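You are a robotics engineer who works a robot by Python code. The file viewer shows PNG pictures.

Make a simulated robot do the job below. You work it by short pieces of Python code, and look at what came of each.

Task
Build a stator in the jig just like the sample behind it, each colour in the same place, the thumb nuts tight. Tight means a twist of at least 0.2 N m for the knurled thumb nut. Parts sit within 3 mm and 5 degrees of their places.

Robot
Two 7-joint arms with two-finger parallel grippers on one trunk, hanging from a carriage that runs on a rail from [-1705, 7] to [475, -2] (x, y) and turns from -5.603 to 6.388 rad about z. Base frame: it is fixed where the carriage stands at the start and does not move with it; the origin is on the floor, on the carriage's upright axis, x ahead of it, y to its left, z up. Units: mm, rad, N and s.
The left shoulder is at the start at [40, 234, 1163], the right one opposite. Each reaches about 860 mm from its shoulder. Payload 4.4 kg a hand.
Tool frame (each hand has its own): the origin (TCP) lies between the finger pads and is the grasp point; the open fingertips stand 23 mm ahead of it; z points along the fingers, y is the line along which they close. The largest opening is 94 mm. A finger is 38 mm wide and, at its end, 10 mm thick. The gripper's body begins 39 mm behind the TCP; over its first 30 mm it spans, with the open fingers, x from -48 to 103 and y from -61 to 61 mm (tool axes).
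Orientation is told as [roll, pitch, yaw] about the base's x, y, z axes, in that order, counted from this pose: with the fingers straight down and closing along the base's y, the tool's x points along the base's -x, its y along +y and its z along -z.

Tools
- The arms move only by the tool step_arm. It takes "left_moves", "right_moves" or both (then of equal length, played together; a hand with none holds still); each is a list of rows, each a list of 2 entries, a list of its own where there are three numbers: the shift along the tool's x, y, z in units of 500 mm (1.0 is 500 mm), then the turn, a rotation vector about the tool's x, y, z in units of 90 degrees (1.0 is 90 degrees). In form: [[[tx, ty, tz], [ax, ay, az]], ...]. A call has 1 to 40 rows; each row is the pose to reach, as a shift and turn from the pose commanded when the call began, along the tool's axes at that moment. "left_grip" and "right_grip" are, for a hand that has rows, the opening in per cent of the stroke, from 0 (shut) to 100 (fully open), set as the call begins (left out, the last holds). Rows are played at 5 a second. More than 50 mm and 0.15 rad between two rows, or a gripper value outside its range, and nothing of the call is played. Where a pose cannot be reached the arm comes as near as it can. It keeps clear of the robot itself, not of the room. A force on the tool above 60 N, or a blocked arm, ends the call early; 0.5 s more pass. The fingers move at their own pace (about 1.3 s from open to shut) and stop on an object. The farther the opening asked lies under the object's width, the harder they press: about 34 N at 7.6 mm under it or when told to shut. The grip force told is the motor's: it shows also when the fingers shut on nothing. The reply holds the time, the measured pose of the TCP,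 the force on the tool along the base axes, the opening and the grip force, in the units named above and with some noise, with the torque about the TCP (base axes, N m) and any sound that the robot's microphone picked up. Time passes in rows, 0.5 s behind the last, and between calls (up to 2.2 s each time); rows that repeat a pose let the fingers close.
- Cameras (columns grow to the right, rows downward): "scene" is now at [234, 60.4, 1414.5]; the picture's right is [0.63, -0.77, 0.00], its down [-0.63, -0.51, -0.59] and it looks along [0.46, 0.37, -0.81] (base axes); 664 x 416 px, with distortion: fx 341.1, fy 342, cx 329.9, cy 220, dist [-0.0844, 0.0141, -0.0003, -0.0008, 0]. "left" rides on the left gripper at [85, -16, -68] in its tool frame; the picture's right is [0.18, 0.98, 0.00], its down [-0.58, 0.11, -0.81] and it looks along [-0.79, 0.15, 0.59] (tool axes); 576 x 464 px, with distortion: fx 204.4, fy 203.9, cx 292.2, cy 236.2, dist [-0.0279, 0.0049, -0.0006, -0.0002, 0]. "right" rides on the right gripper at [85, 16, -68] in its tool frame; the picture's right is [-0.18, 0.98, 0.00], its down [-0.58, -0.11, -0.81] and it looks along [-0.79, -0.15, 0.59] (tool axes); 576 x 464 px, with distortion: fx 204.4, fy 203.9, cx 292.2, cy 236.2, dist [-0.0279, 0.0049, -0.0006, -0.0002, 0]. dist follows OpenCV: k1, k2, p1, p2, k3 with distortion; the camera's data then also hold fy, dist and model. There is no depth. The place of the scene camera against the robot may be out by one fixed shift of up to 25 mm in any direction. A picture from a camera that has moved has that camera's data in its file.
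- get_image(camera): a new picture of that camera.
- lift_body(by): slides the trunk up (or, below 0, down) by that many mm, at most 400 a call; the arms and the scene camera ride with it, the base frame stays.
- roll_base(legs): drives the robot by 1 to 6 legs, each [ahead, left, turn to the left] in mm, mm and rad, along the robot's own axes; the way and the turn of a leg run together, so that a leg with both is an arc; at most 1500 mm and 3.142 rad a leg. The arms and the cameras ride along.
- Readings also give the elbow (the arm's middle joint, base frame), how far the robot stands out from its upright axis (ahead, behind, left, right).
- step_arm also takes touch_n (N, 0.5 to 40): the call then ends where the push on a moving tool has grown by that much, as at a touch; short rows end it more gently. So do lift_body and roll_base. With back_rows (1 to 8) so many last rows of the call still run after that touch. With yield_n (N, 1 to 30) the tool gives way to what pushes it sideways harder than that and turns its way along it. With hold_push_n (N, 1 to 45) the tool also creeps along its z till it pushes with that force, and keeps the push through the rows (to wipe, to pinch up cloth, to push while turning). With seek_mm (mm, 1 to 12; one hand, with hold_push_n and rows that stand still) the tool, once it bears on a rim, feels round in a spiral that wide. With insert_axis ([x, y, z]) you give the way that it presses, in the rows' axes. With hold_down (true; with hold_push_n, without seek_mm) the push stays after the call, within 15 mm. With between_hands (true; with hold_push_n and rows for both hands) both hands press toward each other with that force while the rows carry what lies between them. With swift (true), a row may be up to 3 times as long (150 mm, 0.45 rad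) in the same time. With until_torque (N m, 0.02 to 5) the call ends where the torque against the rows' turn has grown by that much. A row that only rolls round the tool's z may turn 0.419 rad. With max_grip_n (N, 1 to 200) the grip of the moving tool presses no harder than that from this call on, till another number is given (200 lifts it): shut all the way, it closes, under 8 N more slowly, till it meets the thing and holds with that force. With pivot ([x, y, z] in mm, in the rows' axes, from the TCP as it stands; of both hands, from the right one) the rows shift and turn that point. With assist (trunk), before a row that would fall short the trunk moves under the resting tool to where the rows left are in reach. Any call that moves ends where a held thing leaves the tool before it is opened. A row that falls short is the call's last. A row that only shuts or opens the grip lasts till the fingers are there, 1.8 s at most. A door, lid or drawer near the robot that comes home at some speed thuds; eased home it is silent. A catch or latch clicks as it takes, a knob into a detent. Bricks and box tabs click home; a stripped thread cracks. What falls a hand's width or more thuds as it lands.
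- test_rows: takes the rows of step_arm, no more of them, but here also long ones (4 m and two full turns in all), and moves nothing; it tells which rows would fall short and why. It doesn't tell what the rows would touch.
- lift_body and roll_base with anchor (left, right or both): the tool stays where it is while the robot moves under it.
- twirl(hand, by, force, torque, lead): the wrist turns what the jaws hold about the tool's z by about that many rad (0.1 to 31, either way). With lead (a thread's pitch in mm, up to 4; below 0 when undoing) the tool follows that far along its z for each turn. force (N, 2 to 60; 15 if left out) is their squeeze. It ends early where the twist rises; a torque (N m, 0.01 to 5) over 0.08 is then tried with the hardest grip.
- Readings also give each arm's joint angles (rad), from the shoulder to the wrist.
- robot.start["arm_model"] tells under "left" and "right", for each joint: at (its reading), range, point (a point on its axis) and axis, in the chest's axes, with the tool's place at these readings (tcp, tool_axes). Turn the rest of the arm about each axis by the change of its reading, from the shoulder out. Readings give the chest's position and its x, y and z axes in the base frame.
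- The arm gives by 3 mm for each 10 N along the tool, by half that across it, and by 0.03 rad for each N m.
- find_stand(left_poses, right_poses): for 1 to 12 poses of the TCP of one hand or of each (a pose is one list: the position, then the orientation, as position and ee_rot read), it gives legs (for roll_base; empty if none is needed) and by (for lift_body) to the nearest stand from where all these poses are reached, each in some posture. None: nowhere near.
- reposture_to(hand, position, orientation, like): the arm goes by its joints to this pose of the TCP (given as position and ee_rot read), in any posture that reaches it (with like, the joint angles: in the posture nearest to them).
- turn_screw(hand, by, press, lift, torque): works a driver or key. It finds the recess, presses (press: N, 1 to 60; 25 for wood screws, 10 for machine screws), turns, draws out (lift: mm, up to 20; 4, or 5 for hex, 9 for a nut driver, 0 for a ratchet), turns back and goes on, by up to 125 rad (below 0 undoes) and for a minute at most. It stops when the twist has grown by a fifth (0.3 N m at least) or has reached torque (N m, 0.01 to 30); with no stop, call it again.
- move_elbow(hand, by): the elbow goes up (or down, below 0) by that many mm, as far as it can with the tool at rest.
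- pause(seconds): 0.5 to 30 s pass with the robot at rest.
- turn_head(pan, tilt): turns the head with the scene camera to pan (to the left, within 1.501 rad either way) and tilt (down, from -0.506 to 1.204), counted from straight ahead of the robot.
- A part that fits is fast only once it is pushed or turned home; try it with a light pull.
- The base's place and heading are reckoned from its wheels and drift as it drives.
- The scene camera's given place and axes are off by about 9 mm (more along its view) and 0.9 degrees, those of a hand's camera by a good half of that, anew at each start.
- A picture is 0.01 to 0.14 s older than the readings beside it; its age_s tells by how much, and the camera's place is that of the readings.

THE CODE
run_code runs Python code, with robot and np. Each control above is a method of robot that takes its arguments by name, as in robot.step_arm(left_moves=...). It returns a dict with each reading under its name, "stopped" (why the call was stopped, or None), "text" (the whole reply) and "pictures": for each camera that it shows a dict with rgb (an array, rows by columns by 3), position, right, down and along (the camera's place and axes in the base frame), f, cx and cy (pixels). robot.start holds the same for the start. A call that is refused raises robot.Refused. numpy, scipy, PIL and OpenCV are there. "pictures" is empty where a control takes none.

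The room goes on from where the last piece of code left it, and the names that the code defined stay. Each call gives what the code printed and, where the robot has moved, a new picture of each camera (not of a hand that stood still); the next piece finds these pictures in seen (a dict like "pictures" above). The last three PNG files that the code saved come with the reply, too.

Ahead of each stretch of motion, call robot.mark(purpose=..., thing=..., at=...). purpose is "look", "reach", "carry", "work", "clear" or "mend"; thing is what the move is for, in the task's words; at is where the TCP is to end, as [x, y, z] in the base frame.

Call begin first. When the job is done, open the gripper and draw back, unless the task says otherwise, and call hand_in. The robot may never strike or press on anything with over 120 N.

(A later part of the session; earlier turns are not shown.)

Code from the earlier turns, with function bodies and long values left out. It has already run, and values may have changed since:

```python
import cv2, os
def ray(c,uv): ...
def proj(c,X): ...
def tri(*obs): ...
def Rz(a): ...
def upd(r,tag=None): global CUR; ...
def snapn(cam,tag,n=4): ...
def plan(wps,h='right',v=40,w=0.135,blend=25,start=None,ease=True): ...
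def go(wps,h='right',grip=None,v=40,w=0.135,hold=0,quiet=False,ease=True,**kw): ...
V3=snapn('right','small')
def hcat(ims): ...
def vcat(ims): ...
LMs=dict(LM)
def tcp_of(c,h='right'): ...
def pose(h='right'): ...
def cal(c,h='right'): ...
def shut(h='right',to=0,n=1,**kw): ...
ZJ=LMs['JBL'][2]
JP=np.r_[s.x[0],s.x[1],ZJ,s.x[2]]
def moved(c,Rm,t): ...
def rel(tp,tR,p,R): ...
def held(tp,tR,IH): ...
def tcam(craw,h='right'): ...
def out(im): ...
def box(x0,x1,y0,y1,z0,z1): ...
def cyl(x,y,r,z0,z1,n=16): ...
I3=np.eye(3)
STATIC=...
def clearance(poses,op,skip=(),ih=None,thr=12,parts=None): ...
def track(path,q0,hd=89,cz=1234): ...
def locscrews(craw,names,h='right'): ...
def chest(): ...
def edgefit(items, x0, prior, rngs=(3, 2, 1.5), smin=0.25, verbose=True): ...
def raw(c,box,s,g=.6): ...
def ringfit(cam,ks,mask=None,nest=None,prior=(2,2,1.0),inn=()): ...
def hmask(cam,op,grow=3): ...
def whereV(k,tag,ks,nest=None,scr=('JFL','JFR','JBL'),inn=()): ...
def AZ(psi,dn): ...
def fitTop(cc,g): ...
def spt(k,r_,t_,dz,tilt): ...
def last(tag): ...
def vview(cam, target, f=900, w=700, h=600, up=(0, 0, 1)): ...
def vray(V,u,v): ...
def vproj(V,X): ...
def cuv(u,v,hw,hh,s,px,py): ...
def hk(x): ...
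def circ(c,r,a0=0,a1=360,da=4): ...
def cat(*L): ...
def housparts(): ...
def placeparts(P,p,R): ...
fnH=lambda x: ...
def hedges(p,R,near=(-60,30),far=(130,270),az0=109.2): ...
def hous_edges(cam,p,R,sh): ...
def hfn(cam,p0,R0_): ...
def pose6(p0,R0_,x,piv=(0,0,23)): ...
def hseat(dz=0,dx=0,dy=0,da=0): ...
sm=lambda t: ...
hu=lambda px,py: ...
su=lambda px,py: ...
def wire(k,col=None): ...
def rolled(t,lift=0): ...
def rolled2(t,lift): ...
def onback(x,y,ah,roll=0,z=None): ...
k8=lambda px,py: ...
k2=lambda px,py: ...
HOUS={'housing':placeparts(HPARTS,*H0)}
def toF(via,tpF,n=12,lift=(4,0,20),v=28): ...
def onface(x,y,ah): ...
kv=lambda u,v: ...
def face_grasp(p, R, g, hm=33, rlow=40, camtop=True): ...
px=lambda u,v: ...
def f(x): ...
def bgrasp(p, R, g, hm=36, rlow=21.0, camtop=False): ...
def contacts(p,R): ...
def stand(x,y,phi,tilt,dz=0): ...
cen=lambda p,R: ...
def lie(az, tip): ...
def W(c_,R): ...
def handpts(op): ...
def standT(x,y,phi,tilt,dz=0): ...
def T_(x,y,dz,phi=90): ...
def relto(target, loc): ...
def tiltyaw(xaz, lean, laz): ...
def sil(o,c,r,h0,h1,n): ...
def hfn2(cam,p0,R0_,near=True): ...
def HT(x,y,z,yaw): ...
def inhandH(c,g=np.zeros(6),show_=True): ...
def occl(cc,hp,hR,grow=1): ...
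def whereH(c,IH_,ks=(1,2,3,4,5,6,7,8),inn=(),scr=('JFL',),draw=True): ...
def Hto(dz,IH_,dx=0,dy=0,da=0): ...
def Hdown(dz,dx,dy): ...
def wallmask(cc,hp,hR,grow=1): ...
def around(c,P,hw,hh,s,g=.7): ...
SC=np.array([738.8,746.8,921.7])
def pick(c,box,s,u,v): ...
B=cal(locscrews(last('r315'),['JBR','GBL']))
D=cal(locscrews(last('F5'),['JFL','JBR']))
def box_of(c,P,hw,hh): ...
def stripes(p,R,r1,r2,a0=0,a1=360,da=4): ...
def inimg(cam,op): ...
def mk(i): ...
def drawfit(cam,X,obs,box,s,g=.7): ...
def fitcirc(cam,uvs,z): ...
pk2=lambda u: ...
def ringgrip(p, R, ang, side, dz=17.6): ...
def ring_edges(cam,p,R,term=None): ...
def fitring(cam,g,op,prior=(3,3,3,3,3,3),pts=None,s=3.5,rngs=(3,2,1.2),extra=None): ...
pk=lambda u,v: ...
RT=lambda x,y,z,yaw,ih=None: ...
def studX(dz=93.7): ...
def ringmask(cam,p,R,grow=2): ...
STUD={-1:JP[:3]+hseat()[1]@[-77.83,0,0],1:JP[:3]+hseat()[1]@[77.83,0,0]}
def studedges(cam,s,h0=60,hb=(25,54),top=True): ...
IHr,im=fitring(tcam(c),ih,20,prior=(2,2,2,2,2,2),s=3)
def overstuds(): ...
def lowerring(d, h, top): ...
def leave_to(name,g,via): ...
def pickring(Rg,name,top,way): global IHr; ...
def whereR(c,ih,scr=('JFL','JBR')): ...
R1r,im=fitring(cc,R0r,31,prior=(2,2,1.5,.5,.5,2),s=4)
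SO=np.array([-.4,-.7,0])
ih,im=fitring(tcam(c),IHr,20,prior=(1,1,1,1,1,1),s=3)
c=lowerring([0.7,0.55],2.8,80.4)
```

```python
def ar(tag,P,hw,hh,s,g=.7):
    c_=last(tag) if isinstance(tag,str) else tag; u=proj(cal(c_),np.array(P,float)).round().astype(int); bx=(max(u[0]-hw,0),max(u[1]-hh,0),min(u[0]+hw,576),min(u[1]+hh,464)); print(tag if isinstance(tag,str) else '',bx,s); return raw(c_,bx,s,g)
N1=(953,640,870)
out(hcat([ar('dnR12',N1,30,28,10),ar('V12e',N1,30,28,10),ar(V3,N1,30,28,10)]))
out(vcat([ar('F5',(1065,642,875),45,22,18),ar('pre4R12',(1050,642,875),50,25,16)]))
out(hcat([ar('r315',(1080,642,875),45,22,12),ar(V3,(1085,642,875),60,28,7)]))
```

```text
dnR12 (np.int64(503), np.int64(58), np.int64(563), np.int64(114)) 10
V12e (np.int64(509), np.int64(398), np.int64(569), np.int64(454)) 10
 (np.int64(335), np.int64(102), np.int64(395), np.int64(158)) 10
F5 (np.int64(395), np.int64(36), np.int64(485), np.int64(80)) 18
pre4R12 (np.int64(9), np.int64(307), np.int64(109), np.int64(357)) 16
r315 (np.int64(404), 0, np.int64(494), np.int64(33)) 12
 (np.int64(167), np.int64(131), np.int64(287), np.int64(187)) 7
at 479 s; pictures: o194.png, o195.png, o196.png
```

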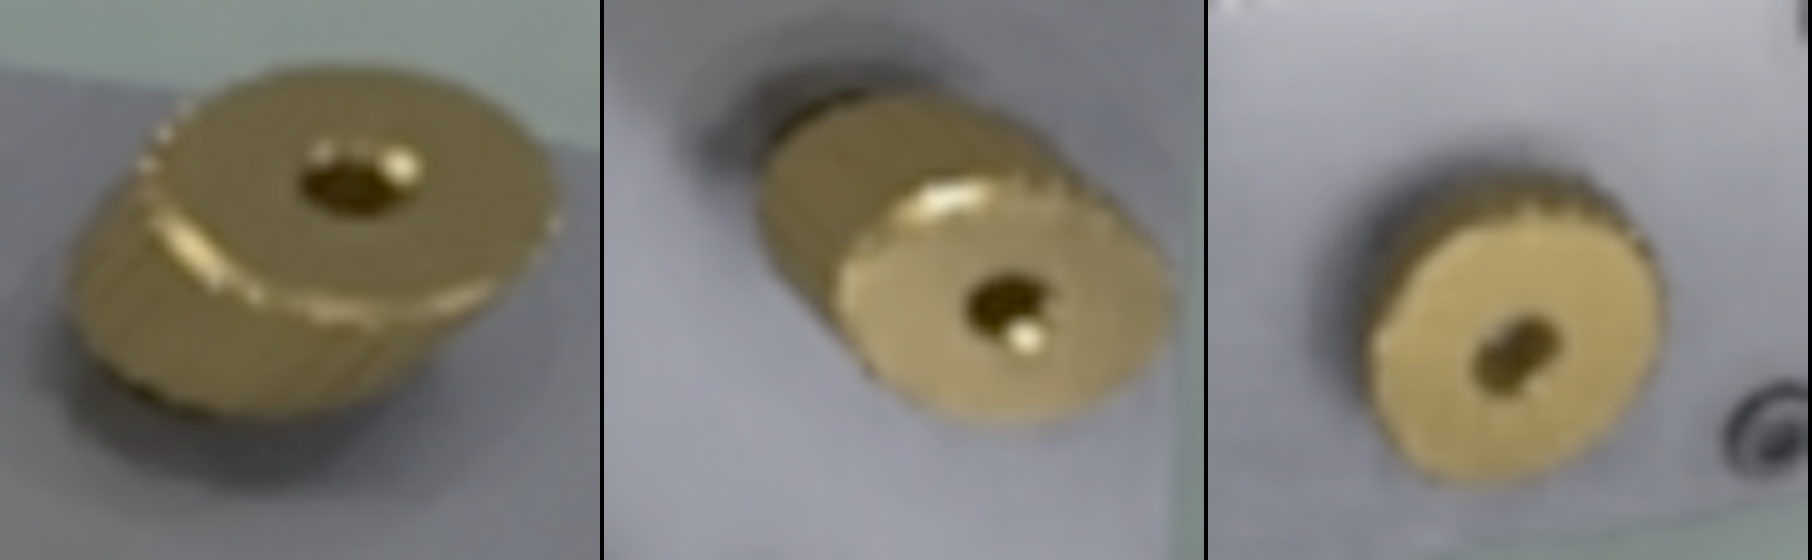

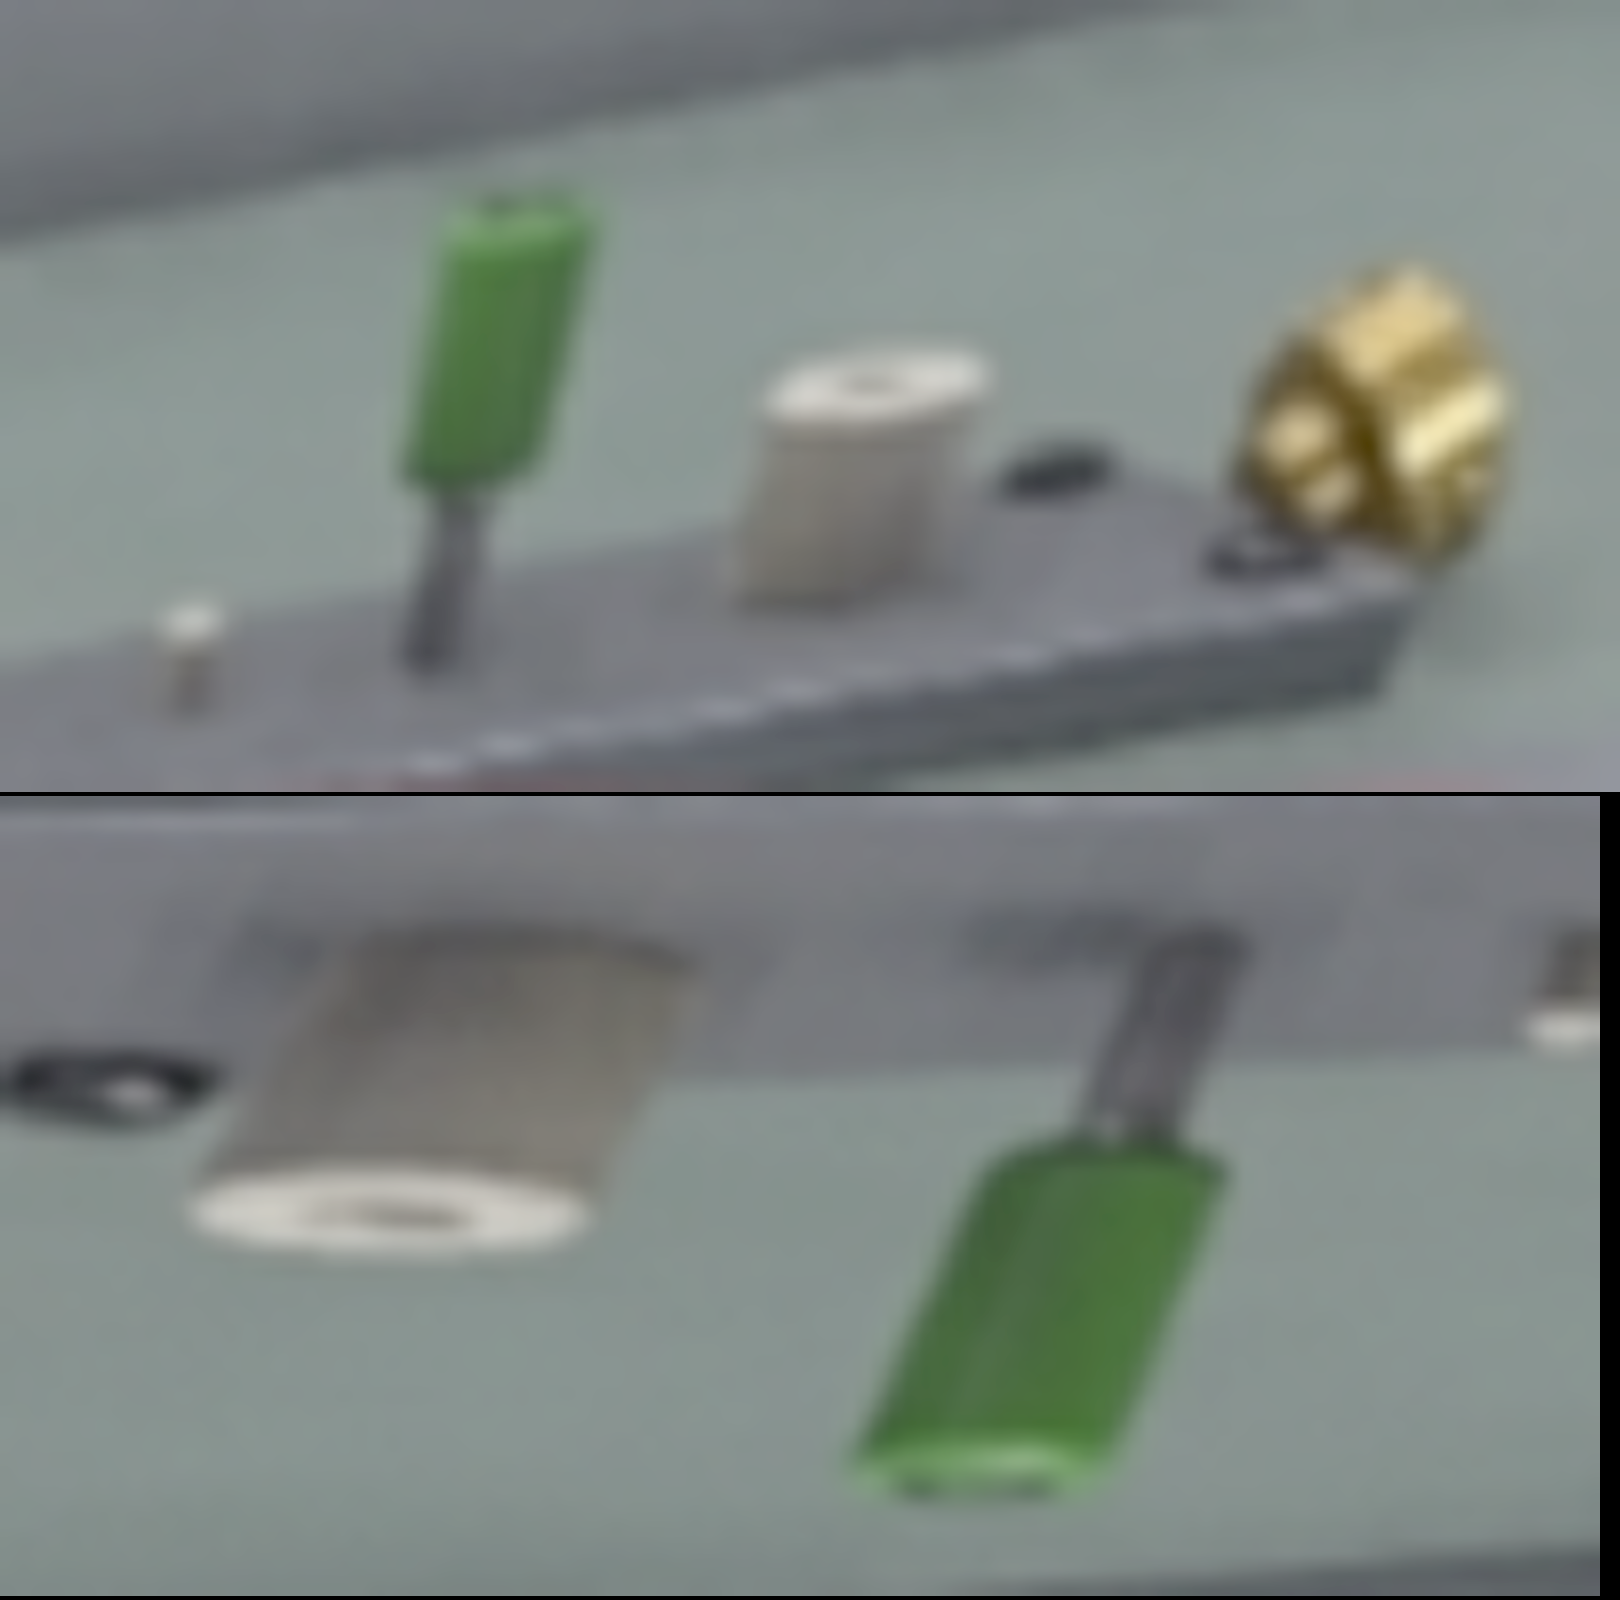

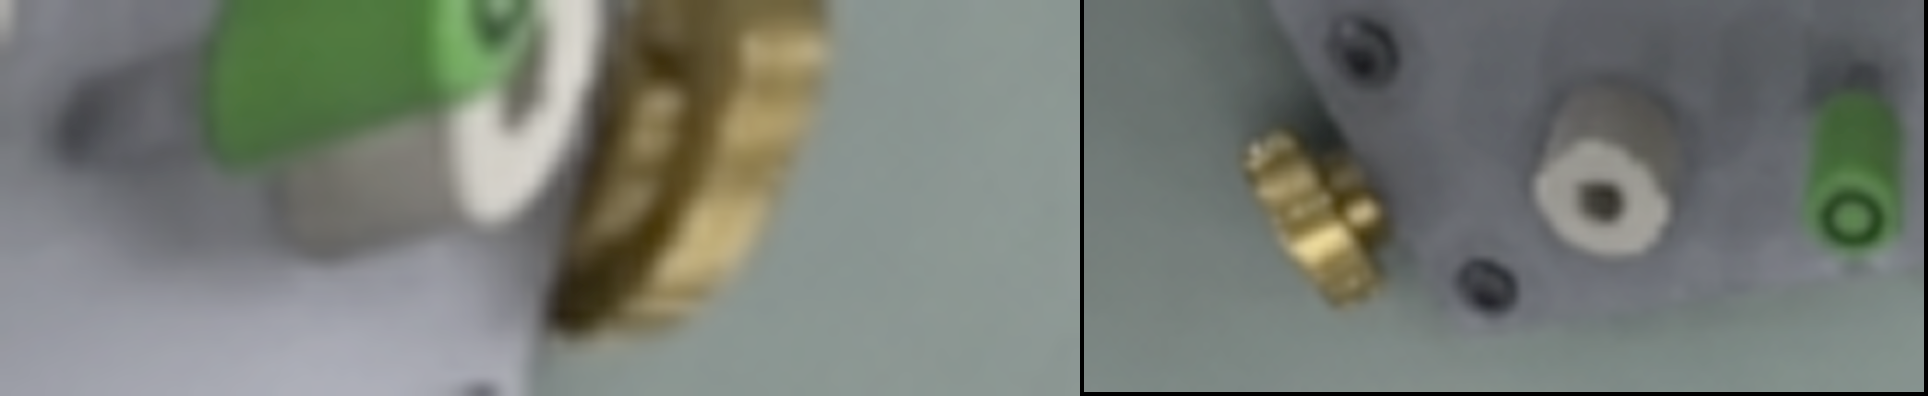

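```python
Cd=cal(locscrews(last('dnR12'),['JBL','GBL'])); Ce=cal(locscrews(last('V12e'),['JFL','JBL'])); C3=cal(V3); CF=D; CP=cal(last('pre4R12')); CB=B
print({k:v for k,v in LMs.items() if k[0]=='N'})
pkk=lambda b,s,u,v:pick(None,b,s,u,v)
n1=tri((Cd,pkk((503,58),10,360,178)),(Ce,pkk((509,398),10,408,310)),(C3,pkk((335,102),10,310,355))); print('nut1 top',n1)
zt=n1[0][2]
print('rim',fitcirc(C3,[pkk((335,102),10,u-1208,v) for u,v in((1370,370),(1440,245),(1560,215),(1665,300),(1600,440),(1480,488))],zt-.5),fitcirc(Cd,[pkk((503,58),10,u,v) for u,v in((145,185),(330,66),(560,200),(380,320),(220,280))],zt-.5),'hole',fitcirc(Cd,[pkk((503,58),10,u,v) for u,v in((298,180),(360,138),(422,170),(358,218))],zt))
for dz in (7,8,9,10): print(dz,'lower rim',fitcirc(Cd,[pkk((503,58),10,u,v) for u,v in((68,285),(110,370),(190,410),(290,418),(390,380))],zt-dz),fitcirc(Ce,[pkk((509,398),10,u-604,v) for u,v in((757,200),(790,135),(870,95),(950,100))],zt-dz))
st=tri((CF,pkk((395,36),18,520,215)),(CP,pkk((9,307),16,980,674)),(C3,pkk((167,131),7,768,218))); print('sensor top',st)
sb=tri((CF,pkk((395,36),18,428,665)),(CP,pkk((9,307),16,1195,149)),(CB,pkk((404,0),12,85,120))); print('sensor tip',sb)
ss=tri((CF,pkk((395,36),18,468,470)),(CP,pkk((9,307),16,1108,372))); print('shoulder',ss)
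def width(c,u1,u2,P): 
    d=(P-np.array(c['position'])); a,b=ray(c,u1),ray(c,u2); n=np.cross(d,[0,0,1]); n/=np.linalg.norm(n); f=lambda r_:(r_*(d[:2]@d[:2])/(r_[:2]@d[:2]))@n; return abs(f(a)-f(b))
print('body d',width(CP,pkk((9,307),16,915,1320-796),pkk((9,307),16,1165,1320-796),st[0]-[0,0,10]),'tip d',width(CP,pkk((9,307),16,1113,1040-796),pkk((9,307),16,1220,1040-796),st[0]-[0,0,30]))
pg=tri((CF,pkk((395,36),18,192,622)),(CP,pkk((9,307),16,1570,232)),(C3,pkk((150,100),4,602,175))); print('peg top',pg)
print('stand top',tri((CF,pkk((395,36),18,877,386)),(CP,pkk((9,307),16,390,417)),(C3,pkk((167,131),7,517,200))))
print('nut2 disc',tri((CF,pkk((395,36),18,1390,415)),(C3,pkk((167,131),7,1310-1084,218))),'collar',tri((CF,pkk((395,36),18,1305,462)),(C3,pkk((167,131),7,1360-1084,195))))
out(hcat([ar('Hpre3',SC+[78,0,90],20,20,14),ar(V3,SC+[78,0,85],35,28,10),ar('F4',SC+[-78,0,90],20,20,14)]))
```

```text
screws shift [ 0.2   0.58 -0.26] [-0.06  0.28  0.02 -0.19]
screws shift [-0.56 -0.49  0.13] [ 0.02  0.13  0.02 -0.08]
{'NBL': array([923.41, 665.86, 859.55]), 'NBR': array([1102.23,  664.96,  859.55]), 'NFL': array([923.05, 626.37, 859.55]), 'NFR': array([1101.61,  625.98,  859.55])}
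nut1 top (array([952.62, 645.51, 873.4 ]), [array([-0.8,  0.6]), array([0. , 0.4]), array([0.1, 0.4])])
rim [952.99 645.44  13.02] [952.79 645.67  12.98] hole [953.03 646.27   4.04]
7 lower rim [951.64 642.17  11.85] [948.74 642.81  11.28]
8 lower rim [952.18 643.63  11.93] [949.98 643.81  11.34]
9 lower rim [952.72 645.08  12.01] [951.23 644.81  11.4 ]
10 lower rim [953.26 646.54  12.09] [952.47 645.8   11.47]
sensor top (array([1034.21,  642.41,  893.14]), [array([0.2, 0.6]), array([0.3, 0.9]), array([-0. , -0.1])])
sensor tip (array([1035.22,  643.05,  859.35]), [array([0.3, 0.2]), array([0.1, 0.7]), array([-0.6,  0.1])])
shoulder (array([1019.28,  608.08,  882.76]), [array([-0.1,  0. ]), array([-0.1,  0.1])])
body d 12.178097130241802 tip d 5.47943505075032
peg top (array([1012.05,  644.72,  865.68]), [array([0.3, 0.6]), array([0. , 0.8]), array([0.3, 0. ])])
stand top (array([1072.  ,  644.79,  874.49]), [array([0.1, 0.5]), array([0.1, 0.8]), array([-0.1, -0.1])])
nut2 disc (array([1120.06,  644.63,  865.22]), [array([-0.3,  0.1]), array([-0.4, -0. ])]) collar (array([1112.52,  643.64,  862.89]), [array([-0.6,  0.2]), array([-0.9, -0.1])])
Hpre3 (np.int64(491), np.int64(325), np.int64(531), np.int64(365)) 14
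 (np.int64(519), np.int64(282), 576, np.int64(338)) 10
F4 (np.int64(186), 0, np.int64(226), np.int64(28)) 14
at 479 s; pictures: o197.png
```

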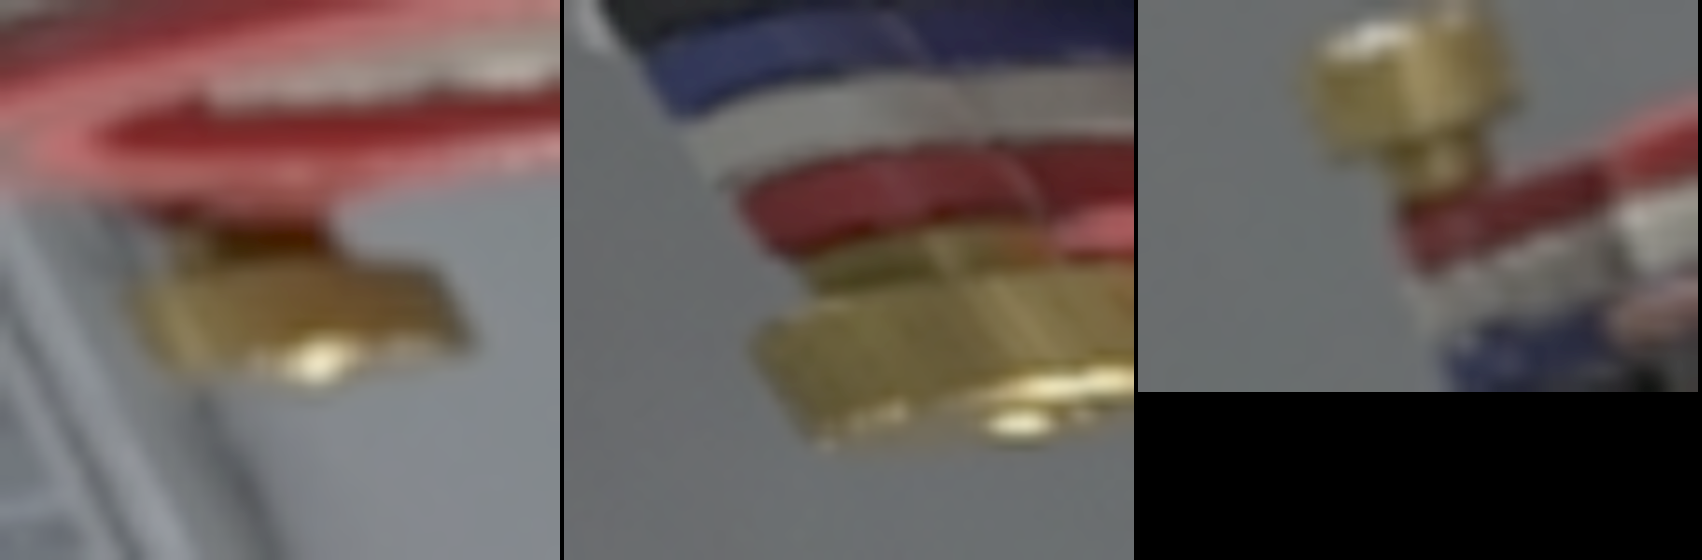

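```python
HOUS['stack']=[cyl(JP[0],JP[1],54.5,ZJ+57,ZJ+81.5)]+[placeparts([box(50,87,-6.5,6.5,h-6,h)],JP[:3],Rz(np.radians(a)))[0] for a,h in((-68,81.4),(-90,75.4),(-112,69.4))]+[placeparts([box(-86,86,-8.3,8.3,57,81.5)],JP[:3],I3)[0]]
print([(q['V'].min(0),q['V'].max(0)) for q in STATIC['small']])
STATIC['small']=[box(913,1111,616,676,800,861)]; STATIC['stand']=[cyl(1072,645,9.5,850,874.5),cyl(1012,644.7,2.5,850,866)]; STATIC['sensor']=[cyl(1034.7,642.7,6.2,859,893.5)]; STATIC['nut2']=[box(1110,1129,631,658,849,879)]
STATIC['ringplate']=[box(872,1261,270,582,800,857)]+[box(x_-5,x_+5,y0,y0+122,800,866) for x_ in(943,999,1135,1191) for y0 in(293,449)]
N1=np.array([952.8,645.6,873.4]); gN=(N1+[0,0,14.8],tiltyaw(215,0,0))
p0,R0_=pose(); pre=(gN[0]+[0,0,26],gN[1])
wps=[(p0+[0,0,22],R0_,9),(np.array([770,430,1000.]),tiltyaw(140,0,0),32),(np.array([890,550,985.]),tiltyaw(185,0,0),40),(pre[0]+[-4,-6,22],gN[1],28),(*pre,12)]
path=plan(wps); res=clearance(path[2:]+[gN],38,thr=15); tr=track(path+[gN],CUR['right_joint angles'],hd=113.2,cz=chest()[0][2]); print(tr.round(2)[::3],tr[-1].round(2))
```

```text
[(array([913., 616., 800.]), array([1140.  ,  676.  ,  894.71]))]
{('finger', 'small'): (4.2, 17)}
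[[   0.54    1.46   -1.25    2.41   -2.19    1.2     0.84    0.   1262.22]
 [   0.58    1.54   -1.22    2.41   -2.09    1.18    0.69    0.01 1289.94]
 [   0.6     1.66   -1.19    2.2    -1.88    1.06    0.05    0.02 1328.4 ]
 [   0.61    1.65   -1.17    1.93   -1.72    1.03   -0.65    0.02 1324.91]
 [   0.63    1.55   -1.15    1.6    -1.61    1.06   -1.32    0.02 1296.56]
 [   0.68    1.36   -1.12    1.2    -1.57    1.11   -1.94    0.02 1244.78]
 [   0.69    1.28   -1.12    1.05   -1.57    1.1    -2.07    0.   1222.42]] [   0.67    1.23   -1.13    0.98   -1.56    1.07   -2.1     0.01 1206.45]
at 479 s; pictures: none, as the robot has not moved
```

```python
robot.mark(purpose='clear',thing='red bus ring',at=[700,372,985])
r=upd(robot.step_arm(right_moves=[[[0,0,-.2/500],[0,0,0]]]*2,right_grip=31/94*100))
robot.mark(purpose='reach',thing='first thumb nut',at=gN[0].tolist())
r=go(wps,grip=38); print(r['right_elbow'])
c=snapn('right','N1pre',6); cc=cal(c)
NR,ND,NH,NC=13.0,9.0,14.0,6.7
def nut_edges(cam,p,R):
    # p: centre of the top face; silhouettes of the disc, the top rim and the hole's rim
    o=R.T@(np.array(cam['position'])-p); az=np.degrees(np.arctan2(o[1],o[0])); d=np.hypot(*o[:2]); hw=np.degrees(np.arccos(min(NR/d,1)))
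    L=[circ([0,0,-.6],NR-.1,az+hw+8,az+360-hw-8,9),circ([0,0,-ND+.6],NR-.1,az-hw+8,az+hw-8,9),sil(o,[0,0],NR,-7.5,-1.5,4)]
    return cat(*L)
def fitnut(cam,g,op,prior=(2,2,1,.1,.1),s=14,mask=True,rngs=(3,2,1.2)):
    P=lambda x:pose6(*g,np.r_[x,0],piv=(0,0,-4.5)); X,T=nut_edges(cam,*g); m=inimg(cam,op) if mask is True else mask
    def fn(x): p,R=P(x); return X@R.T+p,T@R.T
    x,obs=edgefit([(cam,fn,m)],np.zeros(5),prior,rngs=rngs); p,R=P(x); u=proj(cam,fn(x)[0]); lo=np.maximum(u.min(0)-8,0).astype(int); hi=np.minimum(u.max(0)+8,[576,464]).astype(int)
    im=drawfit(cam,fn(x)[0],obs[0],(*lo,*hi),s)
    for u in proj(cam,circ([0,0,0],3.9,0,360,30)[0]@R.T+p): cv2.circle(im,tuple(((u-lo+.5)*s).astype(int).tolist()),2,(0,255,255),-1)
    return (p,R),im
Nf,im=fitnut(cc,(N1,I3),38); out(im); print(Nf[0]); l=locscrews(c,['NFL','NBL'])
```

```text
t 484.1 stop None p [950.5, 646.3, 913.8] rot [0.004, 0.0, 0.614] F [0.0, 0.4, -0.2] T [-0.01, 0.0, 0.0] open 38.1 0.2 q [0.642, 1.274, -1.056, 1.054, -1.59, 1.112, -2.065]
   ["right joints allow a turn about the tool's z of: [5.061, -0.873]"]
[957.1, 347.7, 1220.1]
edgefit [-0.2   1.75 -0.53  0.   -0.  ] n 45 med|r| 0.15
[952.6  647.35 872.87]
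screws shift [-0.52  1.25  0.48] [ 0.07 -0.12 -0.16  0.11]
at 484 s; pictures: scene, right, o198.png
```

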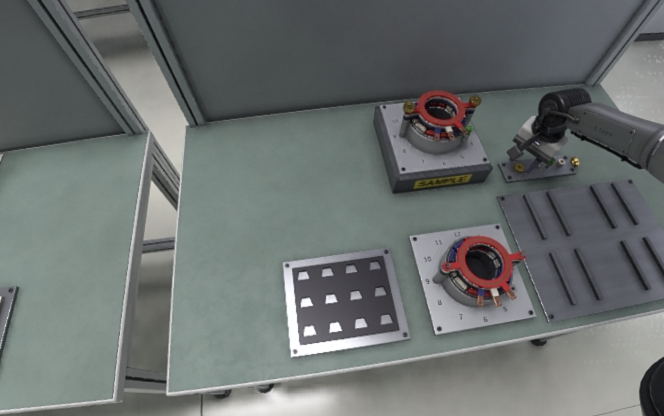

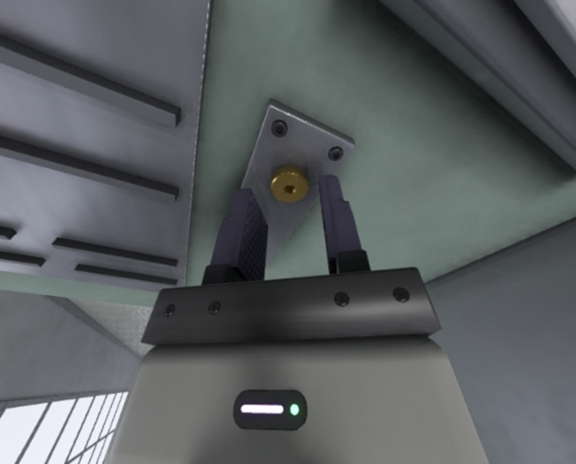

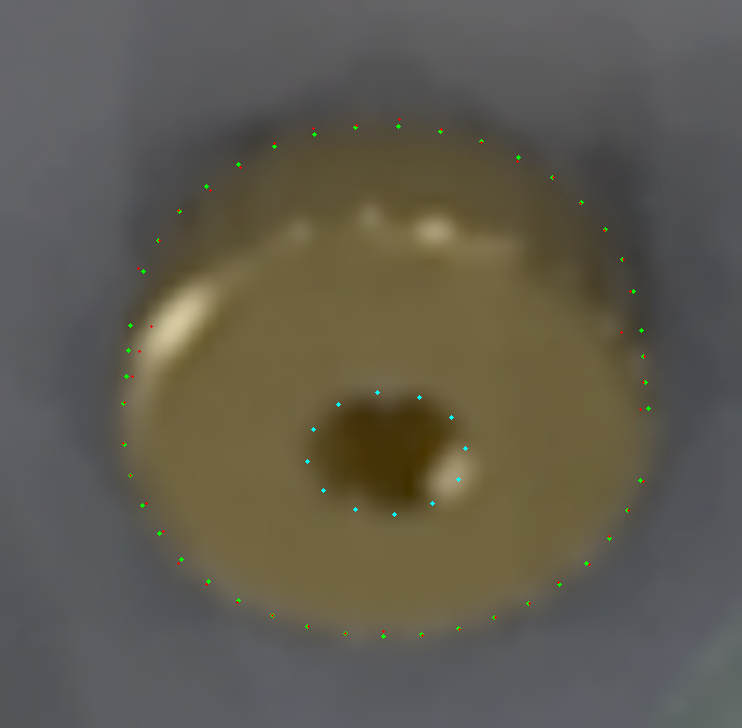

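```python
gN=(np.array([952.2,647.05,873.6+14.8]),tiltyaw(215,0,0))
r=go([(gN[0]+[0,0,8],gN[1],8),(*gN,3.5)],touch_n=4)
c=snapn('right','N1at',5); cc=cal(c); Nf,im=fitnut(cc,(np.array([952.2,647.05,873.6]),I3),38,prior=(2,2,.4,.1,.1)); tp,tR=tcp_of(c); ih=rel(tp,tR,*Nf); print(ih[0])
if np.hypot(*ih[0][:2])>1.0: r=go([(tp+tR@[ih[0][0],ih[0][1],0],tR,1.5)])
r=shut()
c=snapn('right','N1grip',5); IHn,im2=fitnut(tcam(c),(np.array([0,0,ih[0][2]]),ih[1]),26,prior=(2,.3,.4,.1,.1),mask=hmask(cal(c),26,1)); print(IHn[0]); out(hcat([im,im2]))
```

```text
t 485.8 stop None p [952.6, 646.2, 889.3] rot [-0.002, -0.002, 0.609] F [0.9, -0.4, -0.3] T [0.03, -0.01, 0.02] open 38.1 0.0 q [0.663, 1.229, -1.119, 0.977, -1.569, 1.073, -2.094]
   ["right joints allow a turn about the tool's z of: [5.061, -0.873]"]
edgefit [ 0.65 -1.89  0.09 -0.   -0.  ] n 45 med|r| 0.18
[ 0.04  0.14 15.64]
t 486.5 stop None p [952.6, 646.2, 889.2] rot [-0.002, -0.002, 0.609] F [0.7, -0.6, 1.4] T [-0.02, 0.0, 0.01] open 24.8 34.1 q [0.663, 1.229, -1.119, 0.977, -1.569, 1.073, -2.094]
   ["right joints allow a turn about the tool's z of: [5.061, -0.873]"]
edgefit [ 0.1   0.16 -0.13 -0.01  0.  ] n 24 med|r| 0.18
[-0.17  0.08 15.76]
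at 487 s; pictures: scene, right, o199.png
```

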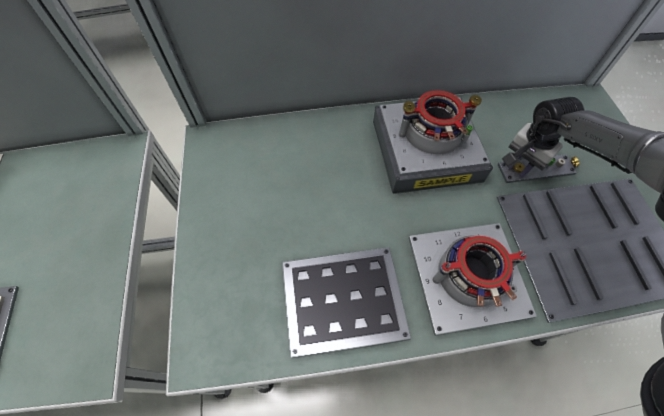

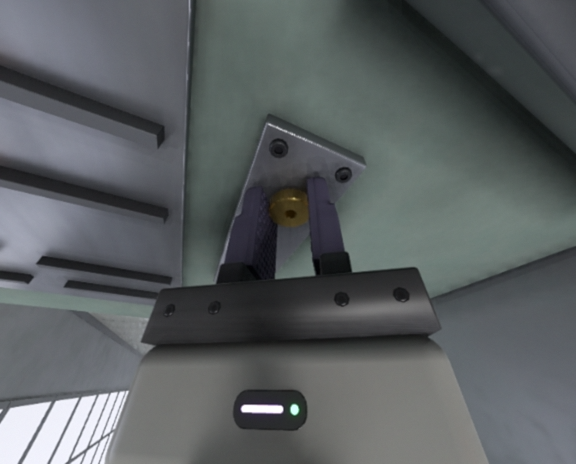

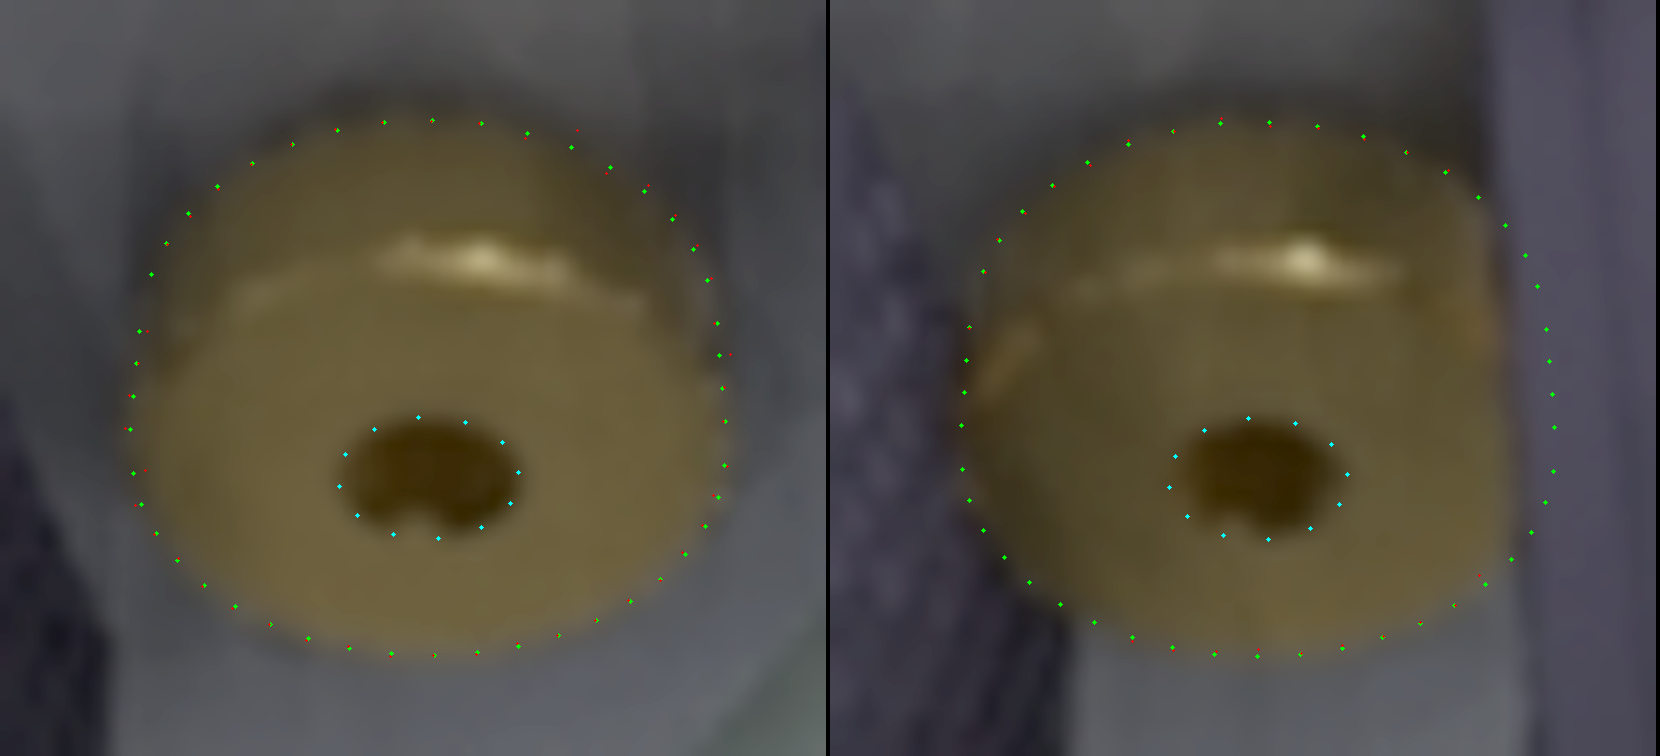

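```python
tp,tR=tcp_of(c); S9=STUD[-1]+SO; S3=STUD[1]+SO
zh=ZJ+93+12+NH+IHn[0][2]
w1=[(tp+[0,0,14],tR,5),(np.array([890,570,915.]),tR,22),(np.array([872,548,1000.]),tiltyaw(225,0,0),16)]
w2=[(np.array([760,470,1004.]),tiltyaw(245,0,0),30),(np.r_[S9[:2]+[-.3,-.5],zh+3],tiltyaw(262,0,0),22),(np.r_[S9[:2]+[-.3,-.5],zh],tiltyaw(262,0,0),5)]
path=plan(w1+w2); res=clearance(path[3:],25,thr=15); tr=track(path,CUR['right_joint angles'],hd=113.2,cz=chest()[0][2]); print(tr[-1].round(2),tr[:,7].max())
assert min([v[0] for v in res.values()]+[9])>6
robot.mark(purpose='carry',thing='first thumb nut',at=np.r_[S9[:2],zh-13].tolist())
r=go(w1+w2); print(r['right_elbow'])
c=snapn('right','N1ov',6)
```

```text
{}
[   0.63    1.35   -1.15    2.41   -2.08    1.38   -1.53    0.   1236.14] 0.013404061627188971
t 492.0 stop None p [659.4, 395.7, 995.6] rot [0.0, -0.002, 1.431] F [-0.9, -0.5, -0.6] T [-0.03, 0.02, -0.01] open 24.4 34.3 q [0.628, 1.347, -1.154, 2.409, -2.082, 1.379, -1.531]
   ["right joints allow a turn about the tool's z of: [4.538, -1.396]"]
[970.6, 339.5, 1232.9]
at 492 s; pictures: scene, right
```

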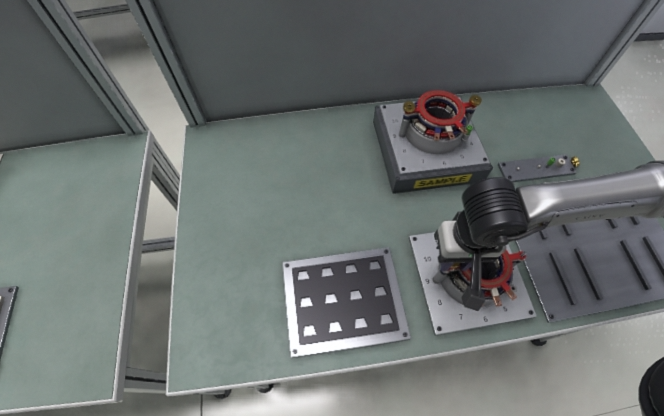

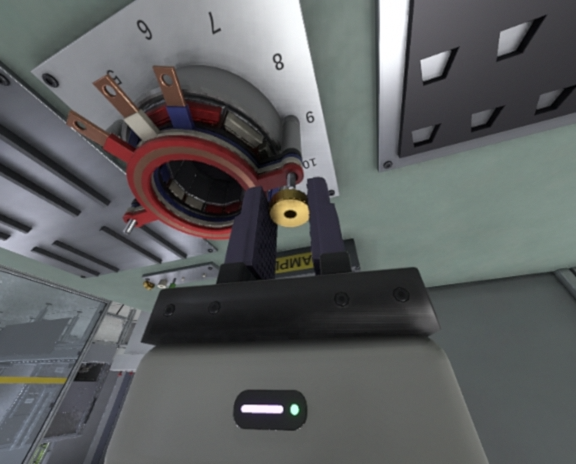

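```python
tc=tcam(c); ih,im=fitnut(tc,IHn,25,prior=(1,.3,.4,.1,.1),mask=hmask(cal(c),25,1)); print(ih[0])
print({k:v for k,v in LMs.items() if k[0]=='T'})
l=locscrews(c,['JFR']); cc=cal(l)
Rr,im2=fitring(cc,(JP[:3]+[-.7,-.6,81.4],Rz(JP[3])),25,prior=(2,2,1,.2,.2,.5),s=4); print('red ring',Rr[0]-JP[:3]); 
l=moved(l,I3,JP[:3]+[-.7,-.6,81.3]-Rr[0]); cc=cal(l); hp=held(*tcp_of(l),ih)[0]; print('nut bottom vs stud tip',hp-[0,0,NH]-S9-[0,0,93])
o=np.array(cc['position'])-S9; X=np.vstack([sil(o,[0,0],2.85,82,93,8)[0],circ([0,0,93],2.8,0,360,20)[0],sil(o,[0,0],7.95,5,55,10)[0]])+S9
out(hcat([drawfit(cc,np.vstack([X,circ(Rr[0]*0+JP[:3]+[-.7-77.83,-.35,81.3],4.5,0,360,15)[0]]),None,(265,110,315,232),9),drawfit(cc,X[:0],None,(270,160,312,200),20),im]))
```

```text
edgefit [ 0.57 -0.05 -0.18 -0.01  0.  ] n 23 med|r| 0.09
[-0.61 -0.29 15.95]
{'TFL': array([347.88, 298.8 , 859.7 ]), 'TFR': array([567.23, 297.92, 859.7 ]), 'TBL': array([348.17, 478.81, 859.7 ]), 'TBR': array([567.93, 478.12, 859.7 ])}
screws shift [-0.56  0.64 -0.61] [-0.05  0.02]
edgefit [-0.07  0.43 -0.27 -0.16  0.03 -0.17] n 191 med|r| 0.12
red ring [-0.77 -0.17 81.13]
nut bottom vs stud tip [ 0.52 -0.92 12.08]
at 492 s; pictures: none, as the robot has not moved
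```

```python
out(hcat([drawfit(cc,np.vstack([X,circ(JP[:3]+[-.7-77.83,-.35,81.3],4.5,0,360,15)[0]]),None,(265,112,315,200),11),raw(c,(270,160,312,232),13,.7)]))
```

```text
at 492 s; pictures: o201.png
```

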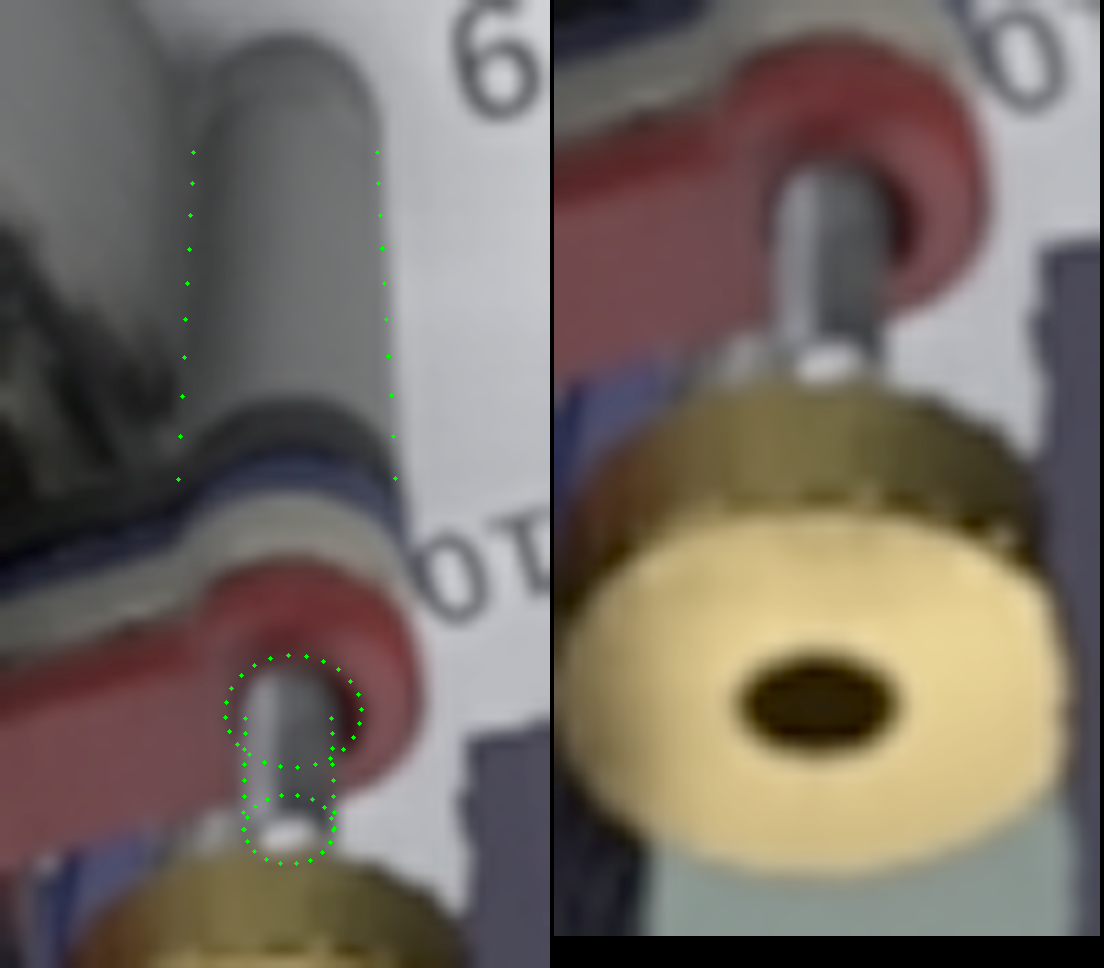

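```python
p0,R0_=pose(); d=np.array([-.35,1.05,0])
r=go([(p0+d+[0,0,-4],R0_,2),(p0+d+[0,0,-9],R0_,2.5),(p0+d+[0,0,-19],R0_,1.3)],touch_n=3.5)
def whereN(tag,ih,scr=('JFR',),S=None,op=25):
    c=snapn('right',tag,5); l=locscrews(c,list(scr)) if scr else c; cc=cal(l)
    Rr,im2=fitring(cc,(JP[:3]+[-.7,-.6,81.4],Rz(JP[3])),op,prior=(2,2,1,.2,.2,.5),s=4); l=moved(l,I3,JP[:3]+[-.7,-.6,81.3]-Rr[0])
    ih2,im=fitnut(tcam(c),ih,op,prior=(1,.6,1.,.1,.1),mask=hmask(cal(c),op,1),s=10); hp=held(*tcp_of(l),ih2)[0]
    print('in hand',ih2[0],'nut bottom rel. stud axis / plate',hp-[0,0,NH]-S,'TCP',tcp_of(l)[0]-S); out(hcat([im,raw(c,(255,140,325,240),7,.7)])); return c,l,ih2
c,l,ih=whereN('N1on',IHn,S=S9)
```

```text
t 494.3 stop stopped in row 9 (right hand): the force on the tool changed by as much as was asked; the commanded pose now lies on the row's line, as far along as the tool got p [658.3, 398.6, 985.0] rot [0.0, -0.001, 1.431] F [-0.1, -0.8, -0.6] T [-0.02, -0.01, 0.02] open 24.4 34.0 q [0.611, 1.332, -1.164, 2.384, -2.107, 1.363, -1.534]
   ["right joints allow a turn about the tool's z of: [4.538, -1.396]", "stopped in row 9 (right hand): the force on the tool changed by as much as was asked; the commanded pose now lies on the row's line, as far along as the tool got"]
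screws shift [-0.26  0.12 -0.29] [-0.02  0.01]
edgefit [-0.44  0.54  0.07 -0.13 -0.05 -0.13] n 180 med|r| 0.19
edgefit [ 0.19 -0.32  0.11  0.   -0.  ] n 23 med|r| 0.11
in hand [-0.14 -0.3  15.65] nut bottom rel. stud axis / plate [-0.71 -0.22 94.06] TCP [ -1.02  -0.32 123.71]
at 494 s; pictures: scene, right, o202.png
```

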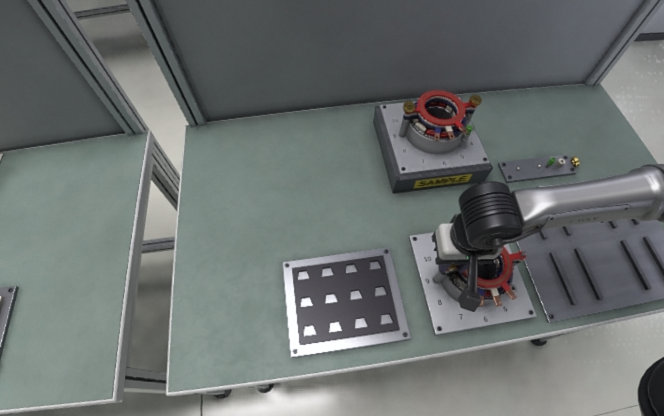

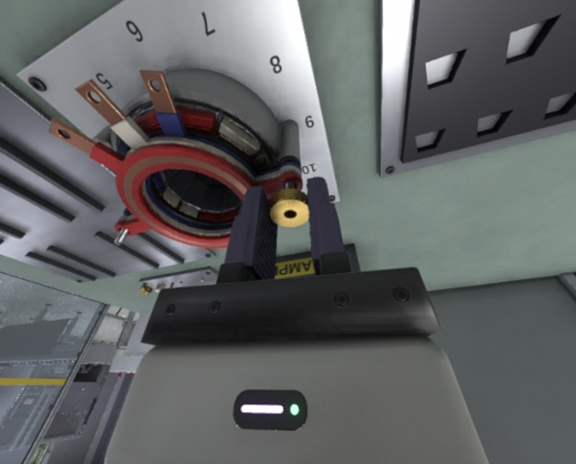

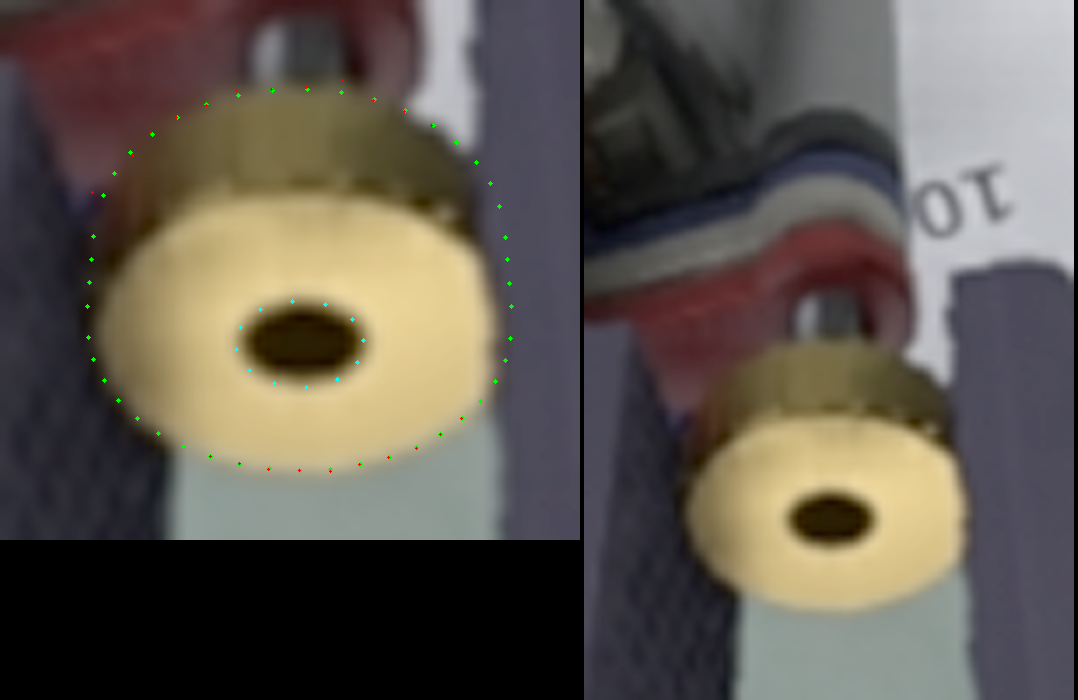

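```python
p0,R0_=pose(); d=np.array([.85,.25,0])
r=go([(p0+d+[0,0,.4],R0_,.7),(p0+d+[0,0,-6],R0_,1.0)],touch_n=5)
c,l,ih=whereN('N1on2',IHn,S=S9)
```

```text
t 496.1 stop stopped in row 6 (right hand): the force on the tool changed by as much as was asked; the commanded pose now lies on the row's line, as far along as the tool got p [658.6, 398.9, 985.4] rot [0.0, -0.001, 1.431] F [0.2, -0.9, 0.2] T [0.01, 0.04, 0.01] open 24.4 33.8 q [0.611, 1.333, -1.162, 2.384, -2.105, 1.363, -1.534]
   ["right joints allow a turn about the tool's z of: [4.538, -1.396]", "stopped in row 6 (right hand): the force on the tool changed by as much as was asked; the commanded pose now lies on the row's line, as far along as the tool got"]
screws shift [-0.33  0.08 -0.36] [-0.02  0.02]
edgefit [-0.76  0.44  0.38 -0.15  0.01 -0.18] n 179 med|r| 0.11
edgefit [ 0.33 -0.17 -0.04  0.   -0.01] n 23 med|r| 0.13
in hand [-0.34 -0.25 15.8 ] nut bottom rel. stud axis / plate [-0.13  0.42 93.97] TCP [ -0.42   0.11 123.77]
at 496 s; pictures: scene, o203.png
```

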